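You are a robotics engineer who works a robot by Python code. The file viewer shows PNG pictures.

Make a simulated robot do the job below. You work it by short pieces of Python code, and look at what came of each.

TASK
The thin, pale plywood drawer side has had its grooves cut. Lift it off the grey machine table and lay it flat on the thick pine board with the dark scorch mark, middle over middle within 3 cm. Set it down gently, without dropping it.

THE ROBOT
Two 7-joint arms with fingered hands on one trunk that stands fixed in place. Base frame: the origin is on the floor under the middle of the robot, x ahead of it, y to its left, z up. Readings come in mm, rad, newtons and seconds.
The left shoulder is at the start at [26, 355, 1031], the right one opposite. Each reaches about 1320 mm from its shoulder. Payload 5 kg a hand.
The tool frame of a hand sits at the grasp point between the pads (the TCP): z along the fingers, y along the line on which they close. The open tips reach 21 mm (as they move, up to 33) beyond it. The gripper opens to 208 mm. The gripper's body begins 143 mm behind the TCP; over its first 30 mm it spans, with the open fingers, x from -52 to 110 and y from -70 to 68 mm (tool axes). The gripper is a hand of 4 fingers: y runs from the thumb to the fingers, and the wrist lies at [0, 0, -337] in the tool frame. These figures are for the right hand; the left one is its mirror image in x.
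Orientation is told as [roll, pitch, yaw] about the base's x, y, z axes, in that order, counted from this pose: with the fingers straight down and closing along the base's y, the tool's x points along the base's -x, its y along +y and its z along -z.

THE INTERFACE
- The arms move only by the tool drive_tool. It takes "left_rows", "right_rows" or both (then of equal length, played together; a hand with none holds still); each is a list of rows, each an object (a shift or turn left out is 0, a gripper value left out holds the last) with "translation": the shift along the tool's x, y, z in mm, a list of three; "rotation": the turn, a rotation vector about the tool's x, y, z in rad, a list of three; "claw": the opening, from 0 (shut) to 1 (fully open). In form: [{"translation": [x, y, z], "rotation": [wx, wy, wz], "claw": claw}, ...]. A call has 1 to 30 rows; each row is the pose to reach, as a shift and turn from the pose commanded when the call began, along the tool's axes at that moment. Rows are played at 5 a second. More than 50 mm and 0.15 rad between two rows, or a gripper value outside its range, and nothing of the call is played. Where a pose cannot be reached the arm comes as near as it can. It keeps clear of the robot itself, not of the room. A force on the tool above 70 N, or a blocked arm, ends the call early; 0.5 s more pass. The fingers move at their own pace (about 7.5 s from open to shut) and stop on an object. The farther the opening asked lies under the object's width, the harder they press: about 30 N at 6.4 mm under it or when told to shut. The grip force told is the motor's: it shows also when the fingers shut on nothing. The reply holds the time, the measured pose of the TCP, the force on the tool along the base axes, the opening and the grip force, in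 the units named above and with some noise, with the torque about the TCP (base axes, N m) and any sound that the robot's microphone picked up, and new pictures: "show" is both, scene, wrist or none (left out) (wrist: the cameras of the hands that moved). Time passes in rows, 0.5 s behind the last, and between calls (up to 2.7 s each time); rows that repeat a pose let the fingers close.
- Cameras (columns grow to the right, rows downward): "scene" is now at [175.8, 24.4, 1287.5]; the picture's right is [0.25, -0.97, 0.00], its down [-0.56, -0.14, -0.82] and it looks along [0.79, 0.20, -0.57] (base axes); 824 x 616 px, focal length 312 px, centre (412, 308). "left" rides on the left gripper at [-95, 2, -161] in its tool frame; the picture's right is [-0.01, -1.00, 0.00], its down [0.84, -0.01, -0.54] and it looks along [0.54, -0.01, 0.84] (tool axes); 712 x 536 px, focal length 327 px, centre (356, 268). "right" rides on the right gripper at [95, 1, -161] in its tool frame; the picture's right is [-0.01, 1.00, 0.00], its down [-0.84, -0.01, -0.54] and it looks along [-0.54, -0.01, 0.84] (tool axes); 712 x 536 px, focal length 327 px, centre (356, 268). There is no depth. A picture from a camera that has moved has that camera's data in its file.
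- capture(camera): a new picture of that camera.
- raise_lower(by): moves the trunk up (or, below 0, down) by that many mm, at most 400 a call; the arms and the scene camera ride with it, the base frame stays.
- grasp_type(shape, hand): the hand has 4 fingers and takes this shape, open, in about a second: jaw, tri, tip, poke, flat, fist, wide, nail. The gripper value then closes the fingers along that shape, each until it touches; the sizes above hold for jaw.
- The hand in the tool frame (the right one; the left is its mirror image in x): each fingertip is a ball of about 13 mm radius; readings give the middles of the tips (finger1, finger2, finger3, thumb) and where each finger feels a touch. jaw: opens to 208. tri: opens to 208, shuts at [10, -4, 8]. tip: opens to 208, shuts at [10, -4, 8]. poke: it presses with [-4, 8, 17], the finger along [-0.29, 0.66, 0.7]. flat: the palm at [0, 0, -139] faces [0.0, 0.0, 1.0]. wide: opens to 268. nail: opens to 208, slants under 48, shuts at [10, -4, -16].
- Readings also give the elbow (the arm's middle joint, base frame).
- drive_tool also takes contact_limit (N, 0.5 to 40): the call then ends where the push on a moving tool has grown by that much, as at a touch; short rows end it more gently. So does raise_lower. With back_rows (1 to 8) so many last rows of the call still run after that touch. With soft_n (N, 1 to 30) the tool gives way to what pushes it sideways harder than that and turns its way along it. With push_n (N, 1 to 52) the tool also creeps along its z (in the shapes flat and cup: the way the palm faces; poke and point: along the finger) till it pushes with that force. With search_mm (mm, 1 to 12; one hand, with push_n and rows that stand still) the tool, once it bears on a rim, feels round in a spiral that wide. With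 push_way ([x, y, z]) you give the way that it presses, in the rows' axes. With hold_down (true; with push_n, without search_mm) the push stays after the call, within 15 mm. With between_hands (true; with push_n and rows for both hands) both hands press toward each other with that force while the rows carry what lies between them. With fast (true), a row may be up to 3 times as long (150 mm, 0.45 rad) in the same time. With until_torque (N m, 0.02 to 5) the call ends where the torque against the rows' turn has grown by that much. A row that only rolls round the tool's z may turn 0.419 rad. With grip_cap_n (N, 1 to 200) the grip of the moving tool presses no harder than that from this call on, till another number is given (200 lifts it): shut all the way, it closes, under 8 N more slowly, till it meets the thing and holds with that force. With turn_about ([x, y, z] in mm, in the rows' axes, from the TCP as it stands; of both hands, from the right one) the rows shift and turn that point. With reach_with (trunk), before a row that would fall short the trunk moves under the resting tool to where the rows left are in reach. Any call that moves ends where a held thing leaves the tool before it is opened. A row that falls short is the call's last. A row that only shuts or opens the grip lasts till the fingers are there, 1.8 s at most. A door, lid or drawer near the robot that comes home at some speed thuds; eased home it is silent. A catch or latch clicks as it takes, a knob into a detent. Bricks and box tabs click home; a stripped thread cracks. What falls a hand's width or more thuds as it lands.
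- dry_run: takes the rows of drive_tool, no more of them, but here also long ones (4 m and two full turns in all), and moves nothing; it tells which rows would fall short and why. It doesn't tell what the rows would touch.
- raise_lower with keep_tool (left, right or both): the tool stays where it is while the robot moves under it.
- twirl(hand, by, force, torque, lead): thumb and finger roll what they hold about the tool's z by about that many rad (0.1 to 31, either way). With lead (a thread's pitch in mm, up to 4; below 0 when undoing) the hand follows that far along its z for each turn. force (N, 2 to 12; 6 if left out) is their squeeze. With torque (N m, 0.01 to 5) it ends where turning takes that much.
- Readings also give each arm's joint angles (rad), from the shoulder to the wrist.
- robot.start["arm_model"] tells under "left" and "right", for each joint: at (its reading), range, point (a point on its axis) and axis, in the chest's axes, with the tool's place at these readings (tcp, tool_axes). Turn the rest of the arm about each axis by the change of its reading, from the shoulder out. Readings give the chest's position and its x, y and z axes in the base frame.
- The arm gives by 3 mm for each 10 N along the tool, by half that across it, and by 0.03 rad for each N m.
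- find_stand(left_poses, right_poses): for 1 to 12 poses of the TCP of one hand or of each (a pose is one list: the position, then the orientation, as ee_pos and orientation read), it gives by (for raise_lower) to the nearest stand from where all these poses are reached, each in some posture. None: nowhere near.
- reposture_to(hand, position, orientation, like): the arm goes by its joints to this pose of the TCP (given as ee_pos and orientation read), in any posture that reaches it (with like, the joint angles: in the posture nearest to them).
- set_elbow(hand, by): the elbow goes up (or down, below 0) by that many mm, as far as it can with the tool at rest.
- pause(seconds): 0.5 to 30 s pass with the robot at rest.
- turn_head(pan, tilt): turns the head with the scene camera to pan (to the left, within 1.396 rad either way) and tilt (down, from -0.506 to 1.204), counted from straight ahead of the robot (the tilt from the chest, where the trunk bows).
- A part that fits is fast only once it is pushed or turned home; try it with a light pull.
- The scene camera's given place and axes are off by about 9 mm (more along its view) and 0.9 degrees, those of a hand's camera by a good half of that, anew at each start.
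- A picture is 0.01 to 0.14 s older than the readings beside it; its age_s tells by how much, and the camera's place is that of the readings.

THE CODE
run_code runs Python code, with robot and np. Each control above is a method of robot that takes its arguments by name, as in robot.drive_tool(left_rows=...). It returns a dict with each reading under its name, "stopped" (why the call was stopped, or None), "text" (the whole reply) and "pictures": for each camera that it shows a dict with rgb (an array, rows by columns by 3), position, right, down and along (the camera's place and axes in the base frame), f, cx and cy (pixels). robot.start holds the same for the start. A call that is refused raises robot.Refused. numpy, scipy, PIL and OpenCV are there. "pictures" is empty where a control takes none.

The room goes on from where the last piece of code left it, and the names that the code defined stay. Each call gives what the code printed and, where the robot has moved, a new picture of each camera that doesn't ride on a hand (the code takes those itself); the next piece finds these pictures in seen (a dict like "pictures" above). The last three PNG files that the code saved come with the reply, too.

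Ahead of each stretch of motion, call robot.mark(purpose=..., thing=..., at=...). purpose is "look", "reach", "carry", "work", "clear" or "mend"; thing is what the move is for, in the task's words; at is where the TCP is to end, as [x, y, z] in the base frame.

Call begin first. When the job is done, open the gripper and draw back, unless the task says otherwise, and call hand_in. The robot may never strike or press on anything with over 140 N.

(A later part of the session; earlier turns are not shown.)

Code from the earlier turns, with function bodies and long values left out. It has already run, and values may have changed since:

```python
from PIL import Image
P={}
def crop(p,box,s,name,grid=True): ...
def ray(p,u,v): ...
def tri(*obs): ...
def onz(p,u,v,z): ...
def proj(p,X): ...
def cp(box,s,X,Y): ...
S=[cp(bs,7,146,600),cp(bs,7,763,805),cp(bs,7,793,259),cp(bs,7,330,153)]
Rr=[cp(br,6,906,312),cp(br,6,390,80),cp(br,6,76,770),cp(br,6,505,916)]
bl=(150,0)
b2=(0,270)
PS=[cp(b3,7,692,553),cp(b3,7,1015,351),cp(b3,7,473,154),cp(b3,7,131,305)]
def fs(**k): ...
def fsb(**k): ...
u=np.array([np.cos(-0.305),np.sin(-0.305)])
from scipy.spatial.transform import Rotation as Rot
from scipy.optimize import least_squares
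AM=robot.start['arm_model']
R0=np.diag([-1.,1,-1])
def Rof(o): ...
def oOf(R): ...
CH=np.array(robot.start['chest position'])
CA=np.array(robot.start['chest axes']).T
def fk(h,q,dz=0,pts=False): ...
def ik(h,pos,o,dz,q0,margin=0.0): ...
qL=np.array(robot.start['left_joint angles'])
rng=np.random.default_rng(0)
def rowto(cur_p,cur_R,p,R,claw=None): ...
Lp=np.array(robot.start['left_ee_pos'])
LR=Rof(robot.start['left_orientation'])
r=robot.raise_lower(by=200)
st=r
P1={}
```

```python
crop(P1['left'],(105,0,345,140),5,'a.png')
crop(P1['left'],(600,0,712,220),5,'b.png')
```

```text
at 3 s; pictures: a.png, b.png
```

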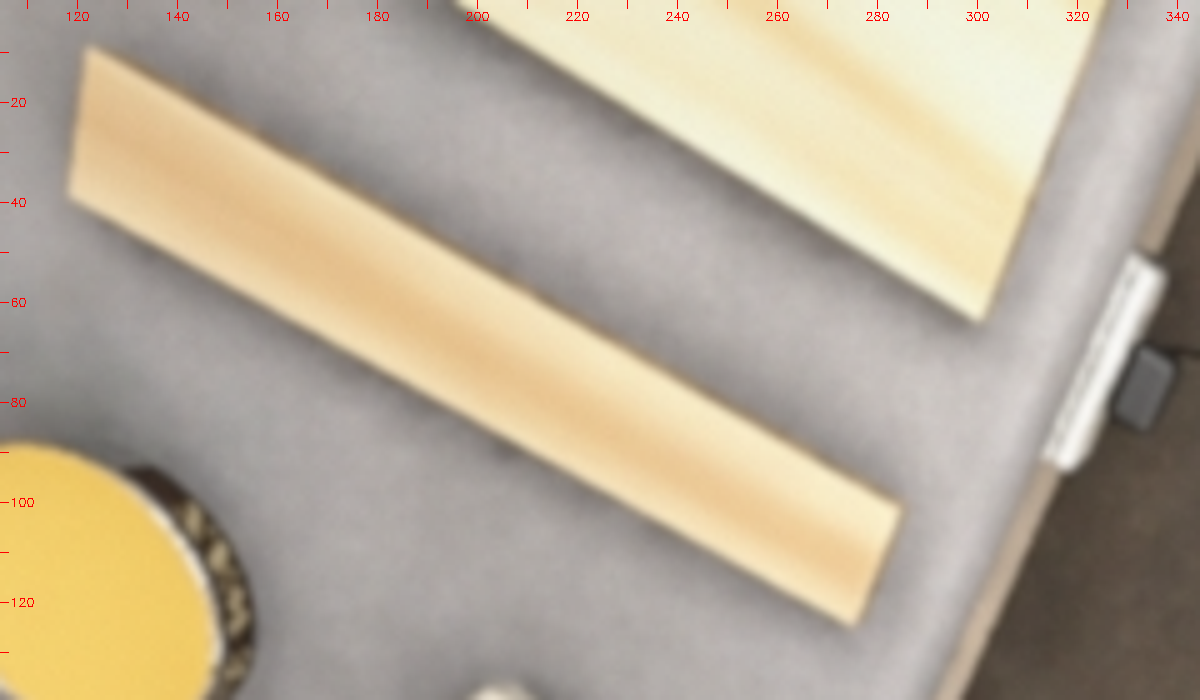

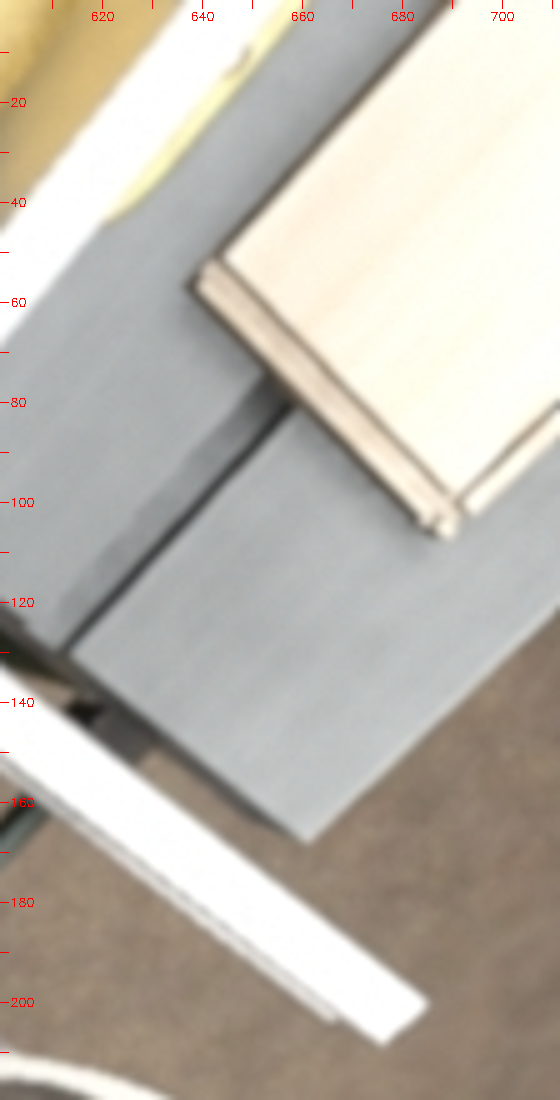

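```python
V={'s0':('scene',P['scene']),'l0':('left',P['left']),'r0':('right',P['right']),'s1':('scene',P1['scene']),'l1':('left',P1['left']),'r1':('right',P1['right'])}
OBS=[]
def add(v,obj,pts):
    for i,x in enumerate(pts):
        if x is not None: OBS.append((v,obj,i,np.array(x,float)))
# corner order: near-left, near-right, far-right, far-left (along long axis)
add('s0','ply',S);add('r0','ply',Rr)
b=(505,322);add('s1','ply',[cp(b,8,121,644),cp(b,8,680,882),cp(b,8,784,229),cp(b,8,343,90)])
b=(220,190);add('r1','ply',[cp(b,7,841,300),cp(b,7,391,77),cp(b,7,67,775),cp(b,7,461,931)])
b=(600,0);add('l1','ply',[cp(b,5,197,283),cp(b,5,449,541),None,None])
add('s0','pine',PS)
b=(145,320);add('s1','pine',[cp(b,7,877,506),cp(b,7,1128,287),cp(b,7,645,66),cp(b,7,378,236)])
add('s1','strip',[cp(b,7,576,759),cp(b,7,699,650),cp(b,7,195,343),cp(b,7,65,428)])
add('s0','strip',[cp(b2,5,901,447),cp(b2,5,1022,368),cp(b2,5,625,163),cp(b2,5,502,217)])
add('l0','pine',[cp(bl,5,621,335)]);add('l0','strip',[cp(bl,5,458,765),cp(bl,5,518,600)])
b=(105,0);add('l1','pine',[cp(b,5,982,325)]);add('l1','strip',[cp(b,5,854,629),cp(b,5,903,510),cp(b,5,88,44),cp(b,5,66,195)])
# free points
FREE={'tcorner':[('l1',cp((600,0),5,308,843))]}
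SG=np.array([[-1,1],[-1,-1],[1,-1],[1,1]])
def rect(p):
    x,y,z,a,L,Wd=p;u=np.array([np.cos(a),np.sin(a),0]);v=np.array([-np.sin(a),np.cos(a),0])
    return np.array([np.array([x,y,z])+s[0]*L/2*u+s[1]*Wd/2*v for s in SG])
def corr(p,e,ev=None):
    M=np.array([p['right'],p['down'],p['along']]).T
    w=e[3:] if ev is None else e[3:]+ev[3:]
    t=e[:3] if ev is None else e[:3]+ev[:3]
    M2=M@Rot.from_rotvec(w).as_matrix()
    q=dict(p);q['position']=p['position']+M@t;q['right'],q['down'],q['along']=M2.T
    return q
cams=['scene','left','right']
INIT={'ply':[835,-240,860,-0.305,320,160],'pine':[615,550,938,1.33,258,110],'strip':[480,580,937,1.33,250,45]}
def ba():
    objs=list(INIT);vs=list(V)
    x0=np.r_[np.zeros(18),np.concatenate([INIT[o] for o in objs]),np.zeros(6*len(vs))]
    sc={'scene':np.r_[5,5,8,[0.009]*3],'left':np.r_[3,3,5,[0.0055]*3],'right':np.r_[3,3,5,[0.0055]*3]}
    def un(x):
        E={c:x[6*i:6*i+6] for i,c in enumerate(cams)}
        O={o:x[18+6*i:24+6*i] for i,o in enumerate(objs)}
        n=18+6*len(objs);EV={v:x[n+6*i:n+6*i+6] for i,v in enumerate(vs)}
        return E,O,EV
    def f(x):
        E,O,EV=un(x);C={v:corr(V[v][1],E[V[v][0]],EV[v]) for v in vs};RC={o:rect(O[o]) for o in objs}
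        r=[(proj(C[v],RC[o][i])-uv)/0.35 for v,o,i,uv in OBS]
        return np.concatenate(r+[E[c]/sc[c] for c in cams]+[EV[v]/np.r_[[0.4]*3,[0.001]*3] for v in vs])
    s=least_squares(f,x0,x_scale='jac')
    E,O,EV=un(s.x);cov=np.linalg.inv(s.jac.T@s.jac);sE,sO,_=un(np.sqrt(np.diag(cov)))
    print('rms px',0.35*np.sqrt(np.mean(s.fun[:2*len(OBS)]**2)),'max',0.35*np.abs(s.fun[:2*len(OBS)]).max())
    with np.printoptions(precision=3):
        for c in cams:print(c,E[c])
        for o in objs:print(o,O[o],'+-',sO[o])
    return E,O
E,O=ba()
cs=corr(P1['scene'],E['scene'])
print('wall',onz(cs,0,382,O['pine'][2]-17),onz(cs,200,298,O['pine'][2]-17),onz(cs,417,190,O['pine'][2]-17))
print('bench edge',onz(cs,60,598,O['pine'][2]-25),onz(cs,330,365,O['pine'][2]-25))
print(rect(O['ply']))
```

```text
rms px 0.20484905021644573 max 0.6425713448141437
scene [ 0.963 -1.364 -5.344  0.     0.016  0.01 ]
left [-1.159  0.489 -1.307  0.007 -0.002 -0.005]
right [-0.772 -0.352  4.15  -0.005  0.002 -0.001]
ply [ 801.253 -234.137  889.606   -0.316  299.807  149.918] +- [3.379 2.975 3.528 0.004 1.633 0.707]
pine [626.546 546.115 940.15    1.305 259.511 111.047] +- [3.097 3.142 3.307 0.004 1.718 0.706]
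strip [493.143 585.407 939.411   1.306 259.804  42.041] +- [3.044 3.148 3.303 0.004 1.333 0.34 ]
wall [ 429.93 1090.26  923.15] [847.28 909.65 923.15] [2345.85  503.03  923.15]
bench edge [170.63 525.35 915.15] [669.32 357.62 915.15]
[[ 682.07 -116.3   889.61]
 [ 635.48 -258.79  889.61]
 [ 920.43 -351.98  889.61]
 [ 967.03 -209.48  889.61]]
at 3 s; pictures: none, as the robot has not moved
```

```python
CH=np.array(st['chest position']);CA=np.array(st['chest axes']).T
qL=np.array(st['left_joint angles']);qR=np.array(st['right_joint angles'])
ya=O['ply'][3];u=np.array([np.cos(ya),np.sin(ya)]);c0=O['ply'][:2]
qn=np.array([1.62,-0.3,-1.57,0.7,-1.57,1.57,-0.96])
for off in [0,10,20,25,30,40,60]:
    for z in [910,960,1010]:
        print(off,z,*ik('left',np.r_[c0-off*u,z],[0,0,ya],0,qn), fsb(left_poses=[[*(c0-off*u),z,0,0,ya]]))
for tgt in [np.r_[c0-50*u,1010],np.array([720,-100,1080]),np.array([680,100,1150])]:
    q,e=ik('left',tgt,[0,0,ya],0,qn);print(tgt,q,e)
    for s in np.linspace(0,1,9):
        pts=fk('left',qL+(q-qL)*s,pts=True);print(round(s,2),pts[3].round(),pts[5].round(),pts[7].round())
print(fk('right',qR,pts=True))
```

```text
0 910 [ 1.59 -0.4  -1.57  0.51 -1.55  1.58 -0.98] 10.438626410406355 None
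0 960 [ 1.65 -0.4  -1.57  0.5  -1.5   1.62 -0.98] 12.10004838016931 None
0 1010 [ 1.72 -0.4  -1.57  0.49 -1.46  1.66 -0.99] 15.820713154926326 None
10 910 [ 1.59 -0.4  -1.57  0.52 -1.55  1.58 -0.97] 2.212100822569396 None
10 960 [ 1.66 -0.4  -1.57  0.51 -1.5   1.62 -0.97] 3.8738200022366227 None
10 1010 [ 1.72 -0.4  -1.57  0.5  -1.45  1.66 -0.98] 7.596203057128348 None
20 910 [ 1.59 -0.37 -1.57  0.59 -1.56  1.58 -0.93] 1.2478208220194262e-05 None
20 960 [ 1.65 -0.38 -1.54  0.57 -1.53  1.63 -0.94] 1.6348556238503157e-05 None
20 1010 [ 1.7  -0.4  -1.52  0.52 -1.51  1.68 -0.96] 2.7235271597474148e-05 None
25 910 [ 1.59 -0.35 -1.57  0.63 -1.56  1.58 -0.9 ] 5.791645916458604e-06 None
25 960 [ 1.65 -0.36 -1.54  0.61 -1.53  1.63 -0.91] 8.76702912710812e-06 None
25 1010 [ 1.7  -0.38 -1.51  0.57 -1.51  1.68 -0.93] 1.668708242476009e-05 None
30 910 [ 1.59 -0.34 -1.57  0.67 -1.55  1.58 -0.88] 1.5329088521405936e-06 None
30 960 [ 1.65 -0.34 -1.54  0.65 -1.53  1.63 -0.89] 3.34556848879393e-06 None
30 1010 [ 1.7  -0.36 -1.51  0.61 -1.51  1.68 -0.91] 9.278982953929608e-06 None
40 910 [ 1.59 -0.31 -1.57  0.74 -1.55  1.58 -0.84] 7.700317305797218e-06 None
40 960 [ 1.65 -0.31 -1.54  0.73 -1.53  1.63 -0.85] 6.231261266456791e-06 None
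40 1010 [ 1.7  -0.32 -1.51  0.69 -1.5   1.68 -0.86] 3.6972692373912173e-06 None
60 910 [ 1.59 -0.26 -1.57  0.86 -1.55  1.58 -0.77] 1.75980813997132e-05 0.0
60 960 [ 1.65 -0.26 -1.54  0.85 -1.52  1.63 -0.78] 1.6614802037232357e-05 0.0
60 1010 [ 1.7  -0.27 -1.51  0.82 -1.5   1.67 -0.79] 1.4496169404169915e-05 0.0
[ 753.73 -218.6  1010.  ] [ 1.7  -0.3  -1.51  0.76 -1.5   1.68 -0.83] 9.484614442822839e-06
0.0 [ 104.  615. 1664.] [ 471.  326. 1730.] [ 471.  326. 1393.]
0.12 [  23.  757. 1547.] [ 434.  638. 1745.] [ 505.  544. 1429.]
0.25 [   9.  844. 1380.] [ 420.  879. 1609.] [ 531.  708. 1340.]
0.38 [  77.  863. 1212.] [ 497.  973. 1396.] [ 603.  739. 1178.]
0.5 [ 208.  811. 1094.] [ 655.  894. 1218.] [ 712.  617. 1035.]
0.62 [ 359.  695. 1056.] [ 822.  670. 1147.] [799. 388. 964.]
0.75 [ 481.  535. 1098.] [ 912.  364. 1183.] [821. 133. 955.]
0.88 [ 530.  352. 1194.] [ 885.   50. 1272.] [792. -76. 973.]
1.0 [ 493.  171. 1295.] [ 754. -219. 1347.] [ 754. -219. 1010.]
[ 720 -100 1080] [ 1.76  0.   -1.47  1.19 -1.43  1.74 -0.68] 3.328907560768591e-05
0.0 [ 104.  615. 1664.] [ 471.  326. 1730.] [ 471.  326. 1393.]
0.12 [  18.  745. 1562.] [ 428.  599. 1745.] [ 487.  522. 1422.]
0.25 [  -6.  832. 1414.] [ 407.  811. 1641.] [ 499.  662. 1353.]
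0.38 [  46.  865. 1261.] [ 463.  908. 1477.] [ 552.  696. 1229.]
0.5 [ 161.  840. 1148.] [ 593.  864. 1336.] [ 641.  610. 1119.]
0.62 [ 306.  760. 1104.] [ 739.  692. 1278.] [ 723.  433. 1063.]
0.75 [ 437.  637. 1136.] [ 829.  437. 1305.] [ 758.  222. 1055.]
0.88 [ 516.  484. 1224.] [ 820.  155. 1371.] [ 746.   34. 1066.]
1.0 [ 520.  319. 1333.] [ 720. -100. 1417.] [ 720. -100. 1080.]
[ 680  100 1150] [ 1.83  0.39 -1.42  1.55 -1.33  1.82 -0.67] 4.4077120744379364e-05
0.0 [ 104.  615. 1664.] [ 471.  326. 1730.] [ 471.  326. 1393.]
0.12 [  13.  729. 1580.] [ 421.  559. 1746.] [ 468.  501. 1417.]
0.25 [ -25.  813. 1455.] [ 388.  743. 1674.] [ 462.  625. 1367.]
0.38 [   3.  858. 1322.] [ 415.  842. 1552.] [ 489.  667. 1274.]
0.5 [  91.  861. 1217.] [ 505.  835. 1442.] [ 551.  620. 1187.]
0.62 [ 217.  823. 1166.] [ 621.  727. 1389.] [ 620.  503. 1137.]
0.75 [ 346.  747. 1180.] [ 709.  542. 1401.] [ 666.  352. 1126.]
0.88 [ 445.  640. 1254.] [ 730.  318. 1449.] [ 681.  208. 1135.]
1.0 [ 489.  513. 1363.] [ 680.  100. 1487.] [ 680.  100. 1150.]
[[  21.   -268.4  1231.7 ]
 [  21.   -355.1  1231.7 ]
 [ 138.76 -421.51 1303.27]
 [ 419.02 -545.16 1489.64]
 [ 448.99 -418.87 1574.53]
 [ 450.75 -129.51 1710.9 ]
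 [ 450.69 -129.54 1655.89]
 [ 450.26 -129.51 1373.71]]
at 3 s; pictures: scene
```

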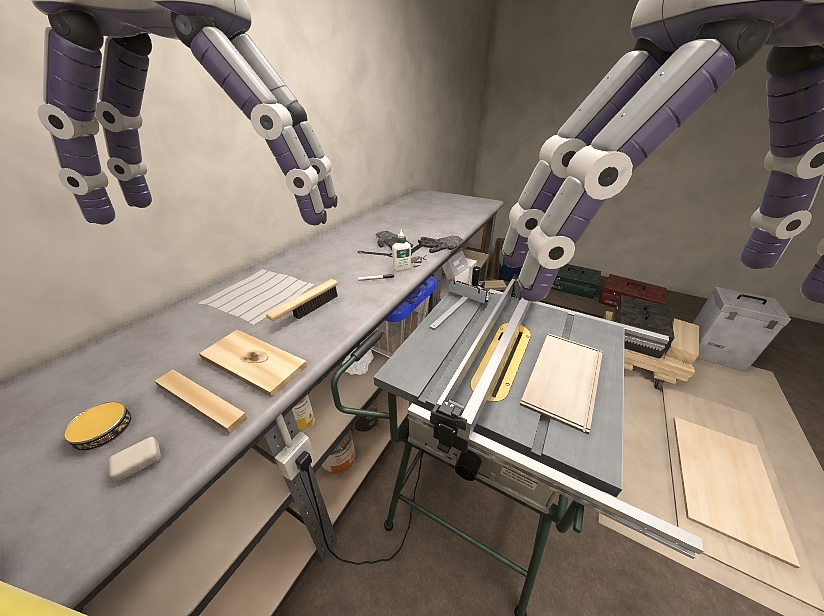

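```python
tgt=np.r_[c0-45*u,1050]
q,e=ik('left',tgt,[0,0,ya],0,qn);print(tgt,q,e)
robot.mark(purpose="reach",thing="plywood drawer side",at=[float(x) for x in np.r_[c0-25*u,912]])
try:
    r=robot.reposture_to(hand='left',position=[float(x) for x in tgt],orientation=[0,0,float(ya)],like=[float(x) for x in q])
    st=r;print(r['text'])
except robot.Refused as ex: print('refused',ex)
```

```text
[ 758.48 -220.15 1050.  ] [ 1.75 -0.33 -1.49  0.68 -1.49  1.71 -0.87] 4.33841089761716e-06
refused it found no way there; nothing moved
at 3 s; pictures: scene
```

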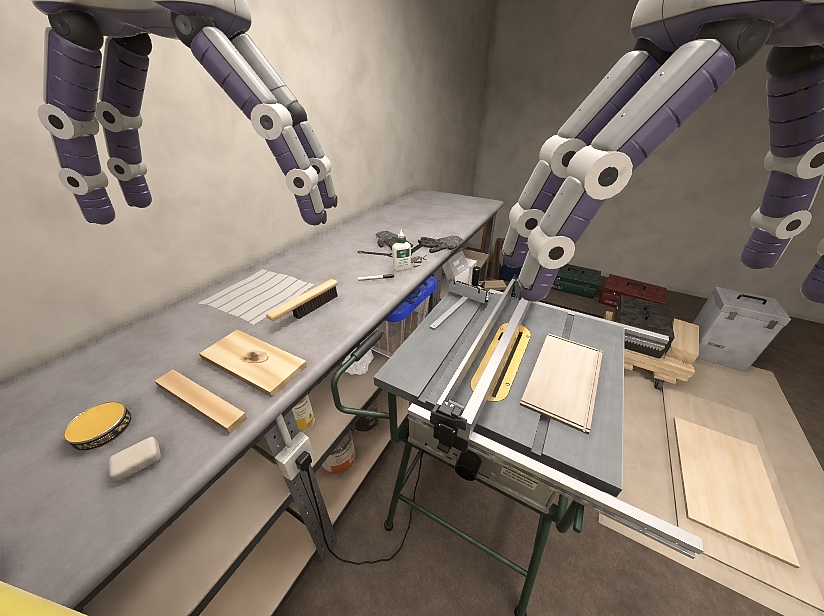

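```python
from scipy.optimize import minimize
import time
# fast fk
def mkfk(h):
    m=AM[h];ax=np.array(m['axis']);ax/=np.linalg.norm(ax,axis=1)[:,None];pt=np.array(m['point']);at=np.array(m['at'])
    K=np.array([[[0,-a[2],a[1]],[a[2],0,-a[0]],[-a[1],a[0],0]] for a in ax]);K2=K@K
    tcp=np.array(m['tcp']);TA=np.array(m['tool_axes']).T
    def f(Q):
        Q=np.atleast_2d(Q);n=len(Q);R=np.tile(np.eye(3),(n,1,1));t=np.zeros((n,3));PT=[]
        for i in range(7):
            PT.append(R@pt[i]+t);d=(Q[:,i]-at[i])[:,None,None]
            Ri=np.eye(3)+np.sin(d)*K[i]+(1-np.cos(d))*K2[i]
            t=t+np.einsum('nij,nj->ni',R,pt[i]-Ri@pt[i]);R=R@Ri
        PT.append(R@tcp+t)
        return np.stack(PT,1)@CA.T+CH,CA@R@TA
    return f
FL=mkfk('left')
def segdev(X):
    a,b=X[0],X[-1];d=b-a;s=np.clip((X-a)@d/(d@d+1e-9),0,1);return np.linalg.norm(X-a-s[:,None]*d,axis=1).max()
tgt=np.r_[c0-45*u,1020];qg,e=ik('left',tgt,[0,0,ya],0,qn)
ss=np.linspace(0,1,21)[:,None]
def ev(qm,verbose=False):
    c=0
    for a,b in [(qL,qm),(qm,qg)]:
        PT,T=FL(a+(b-a)*ss);X=PT[:,7]
        L=np.linalg.norm(np.diff(X,axis=0),axis=1).sum()
        ang=np.arccos(np.clip((np.einsum('nij,nij->n',T[1:],T[:-1])-1)/2,-1,1)).sum()
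        dev=segdev(X);sink=min(X[0,2],X[-1,2])-X[:,2].min()
        tips=np.array([[29,130,21],[-29,130,21],[29,-130,21],[-29,-130,21]])
        low=(X[:,None,:]+np.einsum('nij,kj->nki',T,tips))[:,:,2].min(1)
        need=np.where(X[:,1]>50,1040,990)
        c+=L+200*ang+5*max(0,dev-150)+5*max(0,sink-20)+3*np.maximum(0,need-low).max()+3*max(0,1130-PT[:,3,2].min())+3*max(0,PT[:,5,1].max()-820)
        if verbose: print('len',L,'ang',ang,'dev',dev,'sink',sink,'low',low.min(),'elbow',PT[:,3,2].min(),'tilt',np.arccos(-T[:,2,2].clip(-1,1)).max())
    return c
rg=np.array(AM['left']['range']);best=[]
t0=time.time()
for k in range(6):
    x0=np.clip(np.array([1.3,1.5,-0.8,1.9,-1,1.6,-0.7])+rng.normal(0,0.4,7),rg[:,0]+0.2,rg[:,1]-0.2)
    s=minimize(ev,x0,method='Nelder-Mead',bounds=list(zip(rg[:,0]+0.15,rg[:,1]-0.15)),options=dict(maxfev=2500,adaptive=True));best.append((s.fun,s.x));print(s.fun,s.x,time.time()-t0)
qm=min(best,key=lambda b:b[0])[1];ev(qm,True)
for a,b in [(qL,qm),(qm,qg)]:
    PT,T=FL(a+(b-a)*ss[::4])
    for p_,t_ in zip(PT,T):print(p_[3].round(),p_[5].round(),p_[7].round(),oOf(t_))
```

```text
1671.166907967277 [ 1.08  1.33 -0.14  2.34 -0.96  1.76 -0.32] 0.6915016174316406
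1670.060980908709 [ 1.09  1.37 -0.16  2.34 -0.94  1.68 -0.32] 1.5619137287139893
1676.1548965110203 [ 1.06  1.28 -0.11  2.36 -0.99  1.86 -0.27] 1.988546371459961
1691.3608850608043 [ 1.16  1.42 -0.46  2.32 -0.68  1.17 -0.52] 2.9800567626953125
1692.6354379776526 [ 1.17  1.41 -0.46  2.36 -0.72  1.16 -0.48] 3.575174570083618
1698.6970445243558 [ 1.25  1.45 -0.48  2.11 -0.66  1.64 -0.56] 4.2231175899505615
len 393.93902771899917 ang 0.8761543244626577 dev 149.9999993749435 sink 0.0 low 1164.6879667984133 elbow 1215.111393051476 tilt 0.5872532418587888
len 824.5720213304999 ang 1.3815953348333925 dev 147.22117298519456 sink 0.0 low 990.0000007176892 elbow 1162.4467501599836 tilt 0.7865604826710606
[ 104.  615. 1664.] [ 471.  326. 1730.] [ 471.  326. 1393.] [0.   0.   0.22]
[  10.  715. 1595.] [ 391.  471. 1730.] [ 428.  439. 1397.] [-0.13 -0.07  0.37]
[ -39.  793. 1489.] [ 328.  571. 1685.] [ 393.  500. 1362.] [-0.28 -0.09  0.45]
[ -32.  844. 1372.] [ 298.  616. 1621.] [ 381.  506. 1313.] [-0.41 -0.09  0.43]
[  31.  865. 1273.] [ 294.  605. 1566.] [ 385.  463. 1274.] [-0.51 -0.14  0.34]
[ 133.  854. 1215.] [ 294.  546. 1535.] [ 390.  386. 1254.] [-0.54 -0.23  0.18]
[ 133.  854. 1215.] [ 294.  546. 1535.] [ 390.  386. 1254.] [-0.54 -0.23  0.18]
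[ 290.  785. 1169.] [ 494.  546. 1520.] [ 533.  319. 1274.] [-0.75 -0.1   0.07]
[ 423.  664. 1167.] [ 679.  419. 1478.] [ 656.  184. 1238.] [-0.78  0.03 -0.07]
[ 508.  507. 1201.] [ 788.  204. 1430.] [ 722.   11. 1161.] [-0.64  0.11 -0.19]
[ 531.  332. 1253.] [ 807.  -27. 1385.] [ 742. -135. 1072.] [-0.37  0.11 -0.26]
[ 489.  163. 1301.] [ 759. -220. 1357.] [ 758. -220. 1020.] [-0.    0.   -0.32]
at 3 s; pictures: none, as the robot has not moved
```

```python
PT,T=FL(qm);pm=PT[0,7];om=oOf(T[0]);print(pm,om,qm)
fl=lambda a:[float(x) for x in a]
try:
    r=robot.reposture_to(hand='left',position=fl(pm),orientation=fl(om),like=fl(qm))
    st=r;print(r['text'])
    if np.abs(np.array(r['left_joint angles'])-qm).max()<0.35 and not r['stopped']:
        r=robot.reposture_to(hand='left',position=fl(tgt),orientation=[0,0,float(ya)],like=fl(qg))
        st=r;print(r['text'])
except robot.Refused as ex: print('refused',ex)
p=robot.capture(camera='left')['pictures']['left'];Image.fromarray(p['rgb']).save('left2.png');P2={'left':p}
```

```text
[ 389.73  386.14 1254.37] [-0.54 -0.23  0.18] [ 1.09  1.37 -0.16  2.34 -0.94  1.68 -0.32]
clock: 6.6
left_ee_pos: [389.3, 385.6, 1255.4]
left_orientation: [-0.548, -0.231, 0.181]
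left_contact_force: [0.2, -0.4, -0.3]
left_ft_torque: [0.03, -0.03, 0.0]
left_finger_gap: 207.9
left_gripper_force: 0.0
left_shape: jaw
left_fingertips: [[-28.4, 117.7, 7.7], [28.7, 116.6, 7.5], [28.4, -116.6, 8.6], [-29.4, -117.3, 8.4]]
left_joint angles: [0.618, 1.819, 0.098, 2.346, -0.766, 1.325, -0.623]
left_elbow: [-23.1, 847.9, 1358.5]
right_ee_pos: [450.8, -129.4, 1372.7]
right_orientation: [-0.001, 0.0, 0.215]
right_contact_force: [0.6, 0.6, -0.9]
right_ft_torque: [0.02, -0.04, -0.01]
right_finger_gap: 208.0
right_gripper_force: 0.0
right_shape: jaw
right_fingertips: [[29.6, 116.4, 9.1], [-29.0, 115.7, 9.1], [-28.9, -115.6, 9.2], [29.3, -116.8, 7.3]]
right_joint angles: [2.117, 0.449, -1.194, 1.763, 2.238, -2.009, -0.22]
right_elbow: [419.7, -545.0, 1492.5]
trunk travel left (down, up): [-609.0, 12.0]
chest position: [-0.4, -0.2, 1231.3]
chest axes: [[1.0, -0.0001, 0.0004], [0.0001, 1.0, 0.0], [-0.0004, 0.0, 1.0]]
head pan, tilt: [0.251, 0.611]
at 7 s; pictures: scene, left2.png
```

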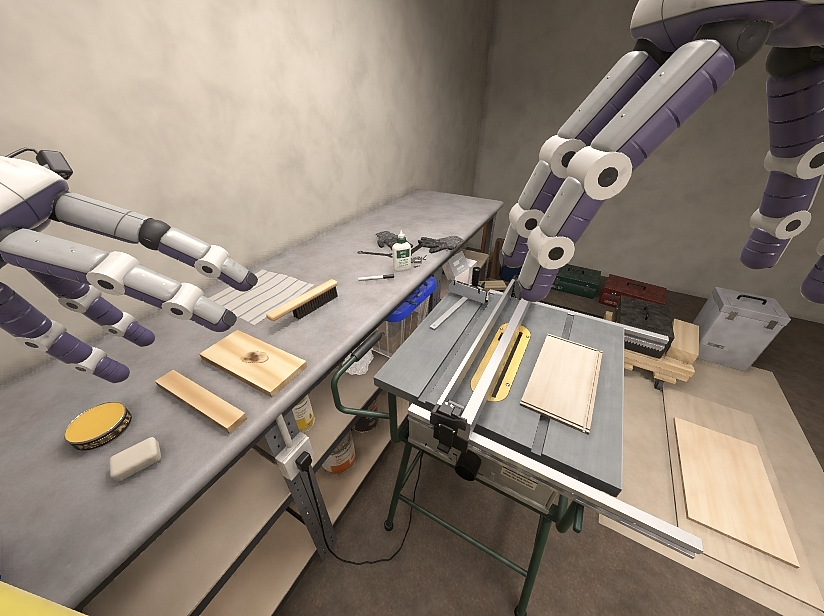

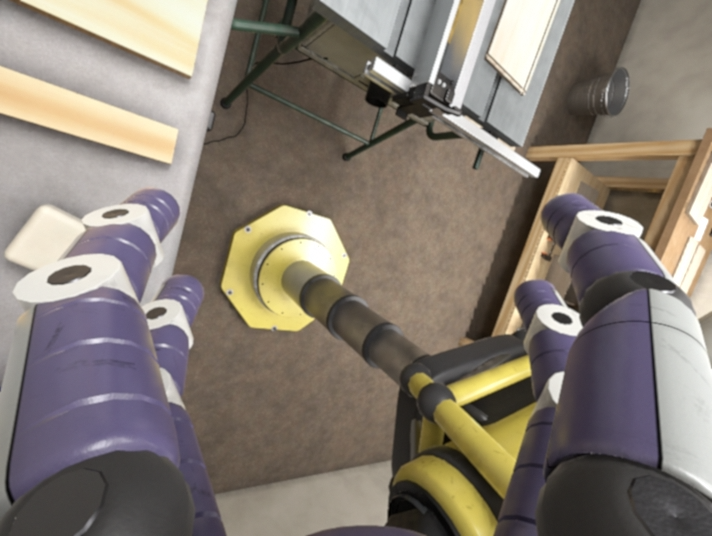

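```python
q1=np.array(st['left_joint angles'])
for z in [1020,1060]:
    tg=np.r_[c0-45*u,z];qq,e=ik('left',tg,[0,0,ya],0,qn)
    PT,T=FL(q1+(qq-q1)*ss[::2]);print(z,segdev(PT[:,7]))
    tips=np.array([[29,130,21],[-29,130,21],[29,-130,21],[-29,-130,21]])
    for p_,t_ in zip(PT,T):print(p_[3].round(),p_[5].round(),p_[7].round(),oOf(t_),(p_[7]+tips@t_.T)[:,2].min().round())
Lp=np.array(st['left_ee_pos']);LR=Rof(st['left_orientation'])
print(robot.dry_run(left_rows=[rowto(Lp,LR,tgt,Rof([0,0,ya])),rowto(Lp,LR,np.r_[c0-30*u,912],Rof([0,0,ya]))])['text'])
# fence height
cr=corr(P1['right'],E['right']);cl=corr(P1['left'],E['left'])
crop(P1['scene'],(400,270,560,460),5,'a.png');crop(P1['right'],(270,170,470,420),4,'b.png')
```

```text
1020 231.48469675022307
[ -23.  849. 1358.] [ 293.  546. 1534.] [ 390.  386. 1254.] [-0.55 -0.23  0.18] 1164.0
[  38.  865. 1268.] [ 364.  626. 1513.] [ 466.  414. 1271.] [-0.75 -0.2   0.24] 1163.0
[ 118.  856. 1193.] [ 454.  670. 1468.] [ 546.  421. 1260.] [-0.9  -0.13  0.25] 1142.0
[ 209.  821. 1139.] [ 559.  666. 1414.] [ 627.  393. 1228.] [-0.99 -0.05  0.21] 1107.0
[ 302.  764. 1109.] [ 665.  608. 1367.] [ 698.  324. 1188.] [-1.01  0.03  0.13] 1066.0
[ 389.  686. 1104.] [ 758.  503. 1335.] [ 750.  224. 1146.] [-0.98  0.09  0.03] 1025.0
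[ 460.  593. 1123.] [ 823.  365. 1320.] [ 777.  108. 1106.] [-0.88  0.13 -0.07] 990.0
[ 509.  489. 1159.] [ 854.  209. 1319.] [ 782.   -5. 1069.] [-0.72  0.15 -0.16] 964.0
[ 531.  379. 1206.] [ 849.   53. 1327.] [ 773. -101. 1037.] [-0.52  0.14 -0.23] 951.0
[ 524.  269. 1256.] [ 815.  -93. 1341.] [ 763. -171. 1017.] [-0.27  0.09 -0.27] 960.0
[ 489.  163. 1301.] [ 759. -220. 1357.] [ 758. -220. 1020.] [-0.    0.   -0.32] 999.0
1060 235.96096156017123
[ -23.  849. 1358.] [ 293.  546. 1534.] [ 390.  386. 1254.] [-0.55 -0.23  0.18] 1164.0
[  39.  865. 1267.] [ 363.  628. 1515.] [ 466.  415. 1275.] [-0.75 -0.2   0.24] 1167.0
[ 120.  855. 1193.] [ 454.  674. 1473.] [ 547.  424. 1267.] [-0.91 -0.14  0.25] 1148.0
[ 212.  820. 1140.] [ 559.  671. 1423.] [ 628.  396. 1239.] [-0.99 -0.06  0.21] 1117.0
[ 307.  762. 1113.] [ 668.  614. 1379.] [ 701.  328. 1203.] [-1.02  0.01  0.13] 1081.0
[ 394.  683. 1112.] [ 762.  509. 1351.] [ 754.  228. 1166.] [-0.99  0.07  0.02] 1044.0
[ 465.  589. 1135.] [ 828.  369. 1342.] [ 782.  111. 1130.] [-0.89  0.12 -0.08] 1014.0
[ 512.  483. 1175.] [ 859.  212. 1346.] [ 787.   -4. 1098.] [-0.73  0.14 -0.17] 992.0
[ 532.  372. 1225.] [ 854.   55. 1360.] [ 778. -100. 1070.] [-0.52  0.13 -0.24] 984.0
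[ 521.  261. 1277.] [ 818.  -92. 1378.] [ 766. -171. 1054.] [-0.27  0.09 -0.28] 996.0
[ 482.  155. 1322.] [ 759. -220. 1397.] [ 758. -220. 1060.] [-0.   -0.   -0.32] 1039.0
left hand would fall short: row 1, 2 (row 1: joint 1, 2 at its end (1 is at the shoulder); short by 352.0 mm and 0.332 rad; no clear posture reaches the last pose from here; it does with the tool turned by [-0.087, -0.244, 0.0] rad about the base axes; with reach_with the robot looks for a place from which the rows are in reach)
left fingertips at the last pose, as now bent (base frame): [[836.0, -122.0, 901.0], [781.0, -104.0, 901.0], [708.0, -326.0, 901.0], [763.0, -344.0, 901.0]]
at 7 s; pictures: scene, a.png, b.png
```

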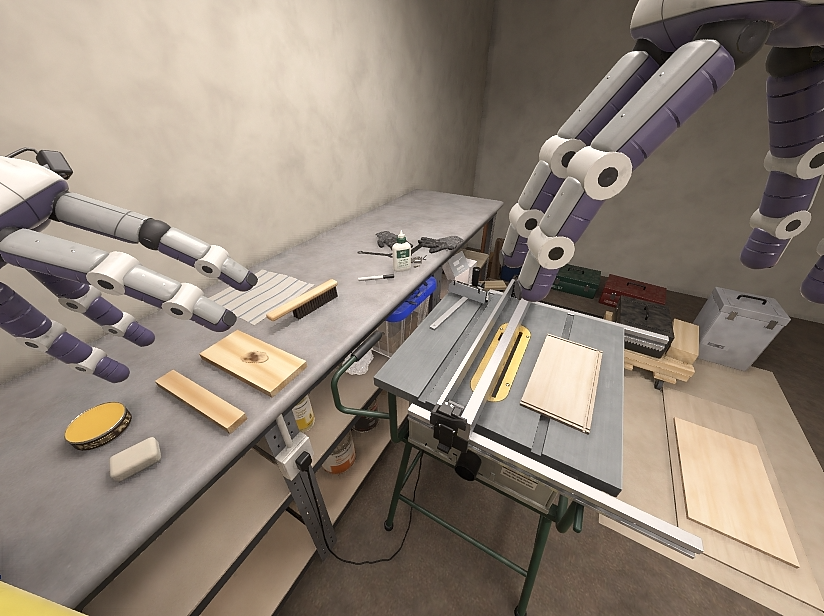

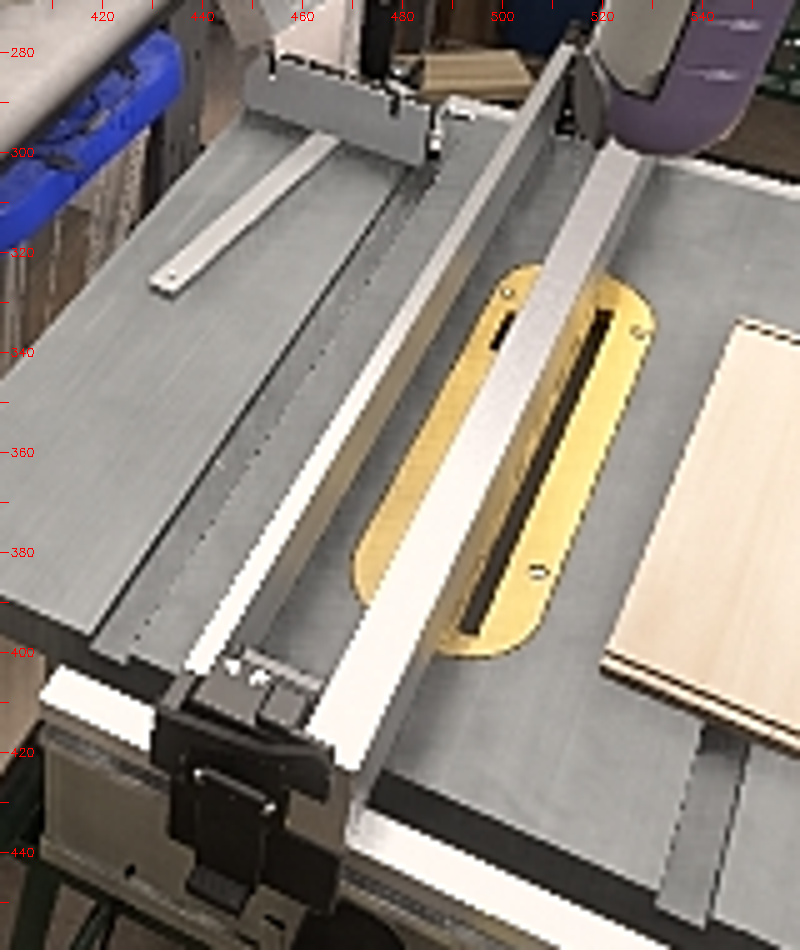

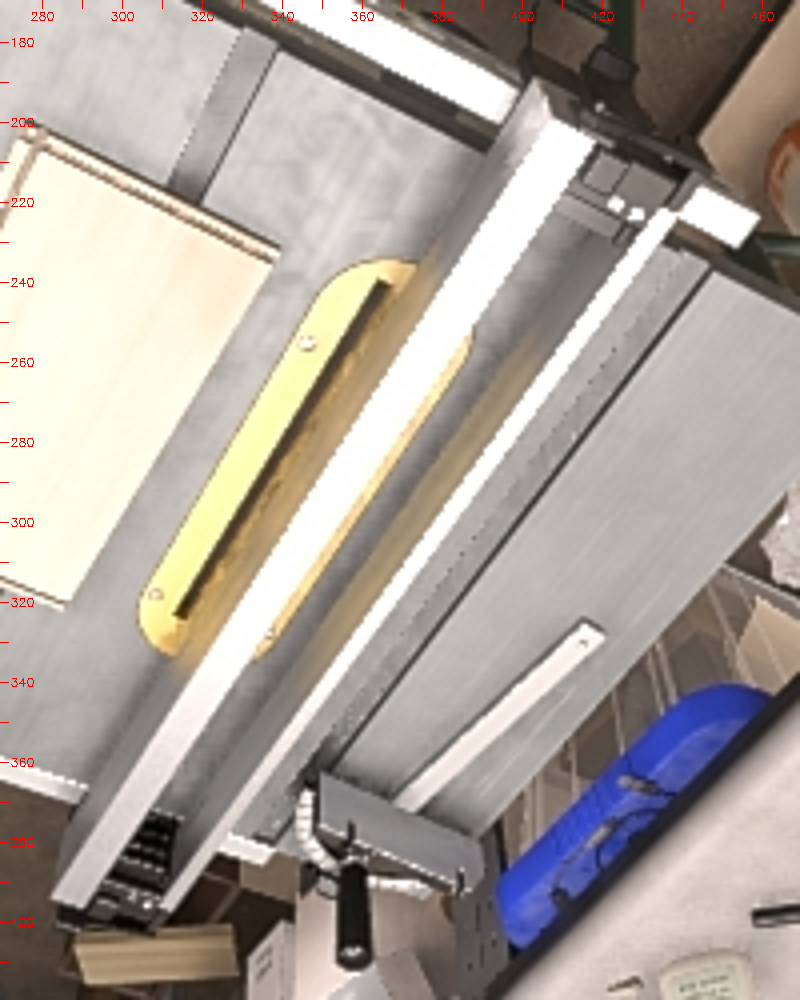

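```python
print('fence top near right corner',tri((cs,*cp((400,270),5,358,770)),(cr,*cp((270,170),4,551,117))))
print('fence2 top near',tri((cs,*cp((400,270),5,205,676)),(cr,*cp((270,170),4,660,208))))
print('fence far',onz(cr,*cp((270,170),4,53,895),945))
for off in [40,50,60,80,120]:
    print(off,robot.dry_run(left_rows=[rowto(Lp,LR,np.r_[c0-off*u,1000],Rof([0,0,ya]))])['text'].split('\n')[0])
for tg,o in [([600,100,1150],[-0.25,-0.1,-0.1]),([650,0,1120],[-0.15,-0.05,-0.2]),([680,-100,1100],[0,0,ya]),([700,-170,1080],[0,0,ya]),([720,-200,1080],[0,0,ya])]:
    qq,e=ik('left',np.array(tg,float),o,0,np.array([1.8,0.2,-1.3,1.4,-1.3,1.6,-0.7]))
    PT,T=FL(q1+(qq-q1)*ss);print(tg,qq,e,'dev',segdev(PT[:,7]),'low',min((p_[7]+tips@t_.T)[:,2].min() for p_,t_ in zip(PT,T)),'elb',PT[:,3,2].min(),'tilt',np.arccos(-T[:,2,2].clip(-1,1)).max())
```

```text
fence top near right corner (array([559.1 ,  -6.93, 943.06]), [np.float64(0.19444867730597004), np.float64(0.19444867730608242)])
fence2 top near (array([595.92,  60.66, 935.88]), [np.float64(0.1609963432407459), np.float64(0.1609963432406541)])
fence far [1180.78 -188.38  945.  ]
40 left hand would fall short: row 1 (row 1: joint 1, 2 at its end (1 is at the shoulder); short by 357.0 mm and 0.332 rad; no clear posture reaches the last pose from here; it does with the tool turned by [-0.087, -0.244, 0.0] rad about the base axes; with reach_with the robot looks for a place from which the rows are in reach)
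50 left hand would fall short: row 1 (row 1: joint 1, 2 at its end (1 is at the shoulder); short by 352.0 mm and 0.332 rad; no clear posture reaches the last pose from here; it does with the tool turned by [-0.244, 0.087, 0.0] rad about the base axes; with reach_with the robot looks for a place from which the rows are in reach)
60 left hand would fall short: row 1 (row 1: joint 1, 2 at its end (1 is at the shoulder); short by 345.0 mm and 0.349 rad; another posture of the arm reaches the last pose; with reach_with the robot looks for a place from which the rows are in reach)
80 left hand would fall short: row 1 (row 1: joint 1, 2 at its end (1 is at the shoulder); short by 335.0 mm and 0.332 rad; another posture of the arm reaches the last pose; with reach_with the robot looks for a place from which the rows are in reach)
120 left hand would fall short: row 1 (row 1: joint 1, 2 at its end (1 is at the shoulder); short by 312.0 mm and 0.332 rad; another posture of the arm reaches the last pose; with reach_with the robot looks for a place from which the rows are in reach)
[600, 100, 1150] [ 1.78  0.61 -1.32  1.91 -1.29  1.59 -0.32] 2.510301696241752e-05 dev 67.86751306667878 low 1088.9207751986216 elb 1187.8757827870074 tilt 0.7703208976365914
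[650, 0, 1120] [ 1.78  0.34 -1.4   1.63 -1.34  1.64 -0.44] 1.3800534077340538e-05 dev 101.89645134565478 low 1070.2406361131332 elb 1164.468862608899 tilt 0.8321032866111717
[680, -100, 1100] [ 1.81  0.03 -1.48  1.29 -1.37  1.73 -0.6 ] 7.295040295264571e-06 dev 143.1619791473952 low 1052.0769404362425 elb 1143.3178730647103 tilt 0.8928012772802174
[700, -170, 1080] [ 1.79 -0.12 -1.5   1.08 -1.4   1.71 -0.66] 2.296749801427537e-05 dev 177.2050698625881 low 1029.4462686829402 elb 1129.0900657902052 tilt 0.9489532055581618
[720, -200, 1080] [ 1.79 -0.22 -1.5   0.92 -1.41  1.72 -0.73] 4.169877264709694e-05 dev 200.42678454387698 low 1020.3212129060381 elb 1122.4132588778727 tilt 0.9843518301462588
at 7 s; pictures: scene
```

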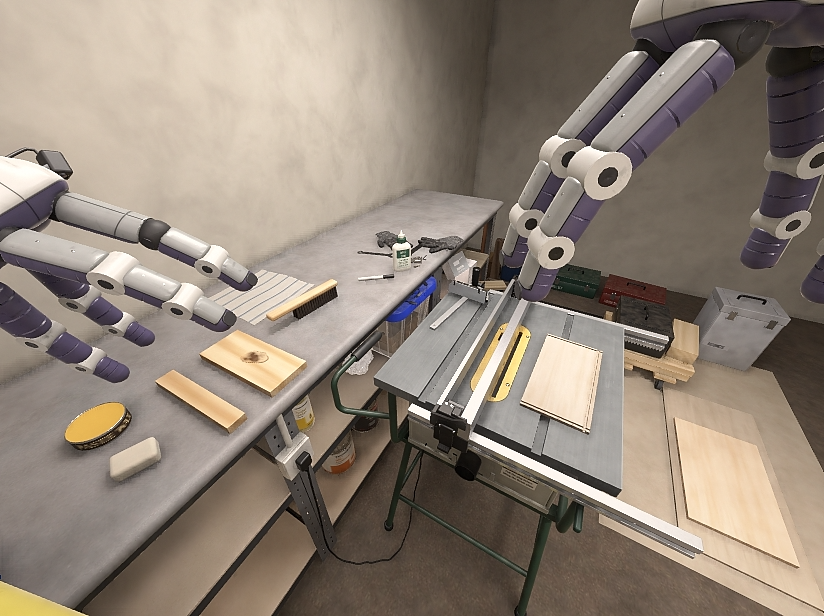

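```python
tg=np.array([690,-100,1090.]);qq,e=ik('left',tg,[0,0,ya],0,np.array([1.8,0.1,-1.4,1.3,-1.4,1.7,-0.7]))
try:
    r=robot.reposture_to(hand='left',position=fl(tg),orientation=[0,0,float(ya)],like=fl(qq))
    st=r;print(r['text'])
except robot.Refused as ex: print('refused',ex)
p=robot.capture(camera='left')['pictures']['left'];Image.fromarray(p['rgb']).save('left3.png');P3={'left':p}
```

```text
clock: 14.4
left_ee_pos: [690.1, -99.9, 1089.8]
left_orientation: [-0.001, 0.0, -0.313]
left_contact_force: [0.2, 0.3, 0.8]
left_ft_torque: [0.02, -0.07, 0.01]
left_finger_gap: 207.9
left_gripper_force: 0.0
left_shape: jaw
left_fingertips: [[-28.4, 117.7, 7.7], [28.7, 116.6, 7.5], [28.4, -116.6, 8.6], [-29.4, -117.3, 8.4]]
left_joint angles: [1.782, 0.026, -1.464, 1.269, -1.4, 1.738, -0.616]
left_elbow: [521.6, 332.2, 1343.1]
right_ee_pos: [449.5, -129.8, 1373.0]
right_orientation: [-0.001, 0.0, 0.215]
right_contact_force: [0.3, 0.3, -0.8]
right_ft_torque: [0.01, -0.03, 0.01]
right_finger_gap: 208.0
right_gripper_force: 0.0
right_shape: jaw
right_fingertips: [[29.6, 116.4, 9.1], [-29.0, 115.7, 9.1], [-28.9, -115.6, 9.2], [29.3, -116.8, 7.3]]
right_joint angles: [2.117, 0.449, -1.194, 1.761, 2.238, -2.011, -0.22]
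right_elbow: [419.6, -544.4, 1488.2]
trunk travel left (down, up): [-609.0, 12.0]
chest position: [-0.5, -0.2, 1230.8]
chest axes: [[1.0, 0.0, 0.0005], [0.0, 1.0, 0.0], [-0.0005, 0.0, 1.0]]
head pan, tilt: [0.251, 0.611]
at 14 s; pictures: scene, left3.png
```

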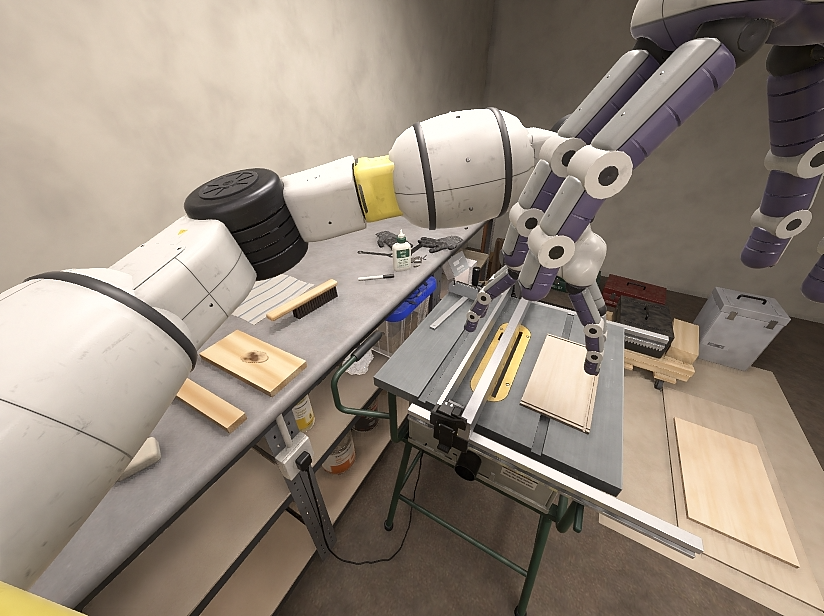

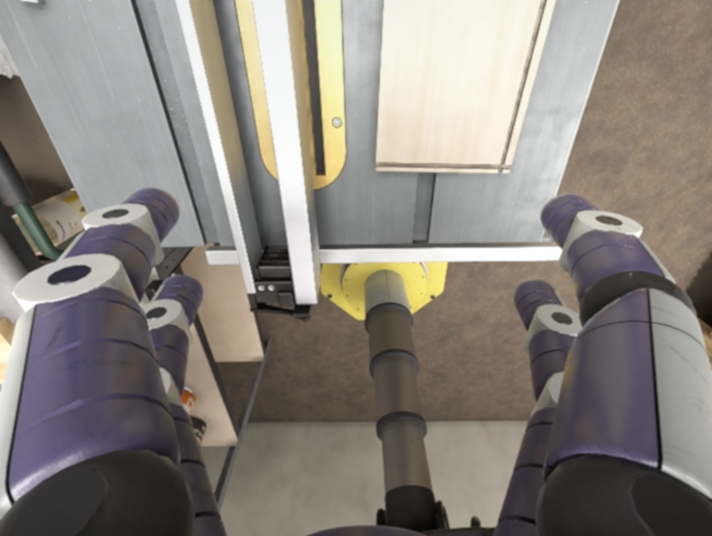

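```python
c3=corr(P3['left'],E['left'])
print([proj(c3,x) for x in rect(O['ply'])])
crop(P3['left'],(360,110,540,190),6,'a.png')
crop(P2['left'],(0,0,220,180),5,'b.png')
crop(P2['left'],(470,0,580,110),7,'c.png')
Lp=np.array(st['left_ee_pos']);LR=Rof(st['left_orientation'])
for off in [10,15,20,25,30,40,50]:
    print(off,robot.dry_run(left_rows=[rowto(Lp,LR,np.r_[c0-(off+10)*u,980],Rof([0,0,ya])),rowto(Lp,LR,np.r_[c0-off*u,912],Rof([0,0,ya]))])['text'].split('\n')[0])
```

```text
[array([374.92, 168.6 ]), array([510.44, 171.34]), array([ 641.39, -315.22]), array([ 399.22, -322.69])]
10 left hand would fall short: row 1, 2 (row 1: the arm would meet the robot's body; short by 37.0 mm and 0.0 rad; no clear posture reaches the last pose from here; it does with the tool turned by [-0.087, -0.244, 0.0] rad about the base axes; with reach_with the robot looks for a place from which the rows are in reach)
15 left hand would fall short: row 1, 2 (row 1: the arm would meet the robot's body; short by 32.0 mm and 0.0 rad; no clear posture reaches the last pose from here; it does with the tool turned by [-0.087, -0.244, 0.0] rad about the base axes; with reach_with the robot looks for a place from which the rows are in reach)
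20 left hand would fall short: row 1, 2 (row 1: the arm would meet the robot's body; short by 27.0 mm and 0.0 rad; no clear posture reaches the last pose from here; it does with the tool turned by [-0.087, -0.244, 0.0] rad about the base axes; with reach_with the robot looks for a place from which the rows are in reach)
25 left hand would fall short: row 1, 2 (row 1: the arm would meet the robot's body; short by 22.0 mm and 0.0 rad; no clear posture reaches the last pose from here; it does with the tool turned by [-0.087, -0.244, 0.0] rad about the base axes; with reach_with the robot looks for a place from which the rows are in reach)
30 left hand would fall short: row 1, 2 (row 1: the arm would meet the robot's body; short by 16.0 mm and 0.0 rad; no clear posture reaches the last pose from here; it does with the tool turned by [-0.087, -0.244, 0.0] rad about the base axes; with reach_with the robot looks for a place from which the rows are in reach)
40 left hand would fall short: row 1, 2 (row 1: the arm would meet the robot's body; short by 7.0 mm and 0.0 rad; no clear posture reaches the last pose from here; it does with the tool turned by [-0.087, -0.244, 0.0] rad about the base axes; with reach_with the robot looks for a place from which the rows are in reach)
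50 every row is in reach
at 14 s; pictures: scene, a.png, b.png, c.png
```

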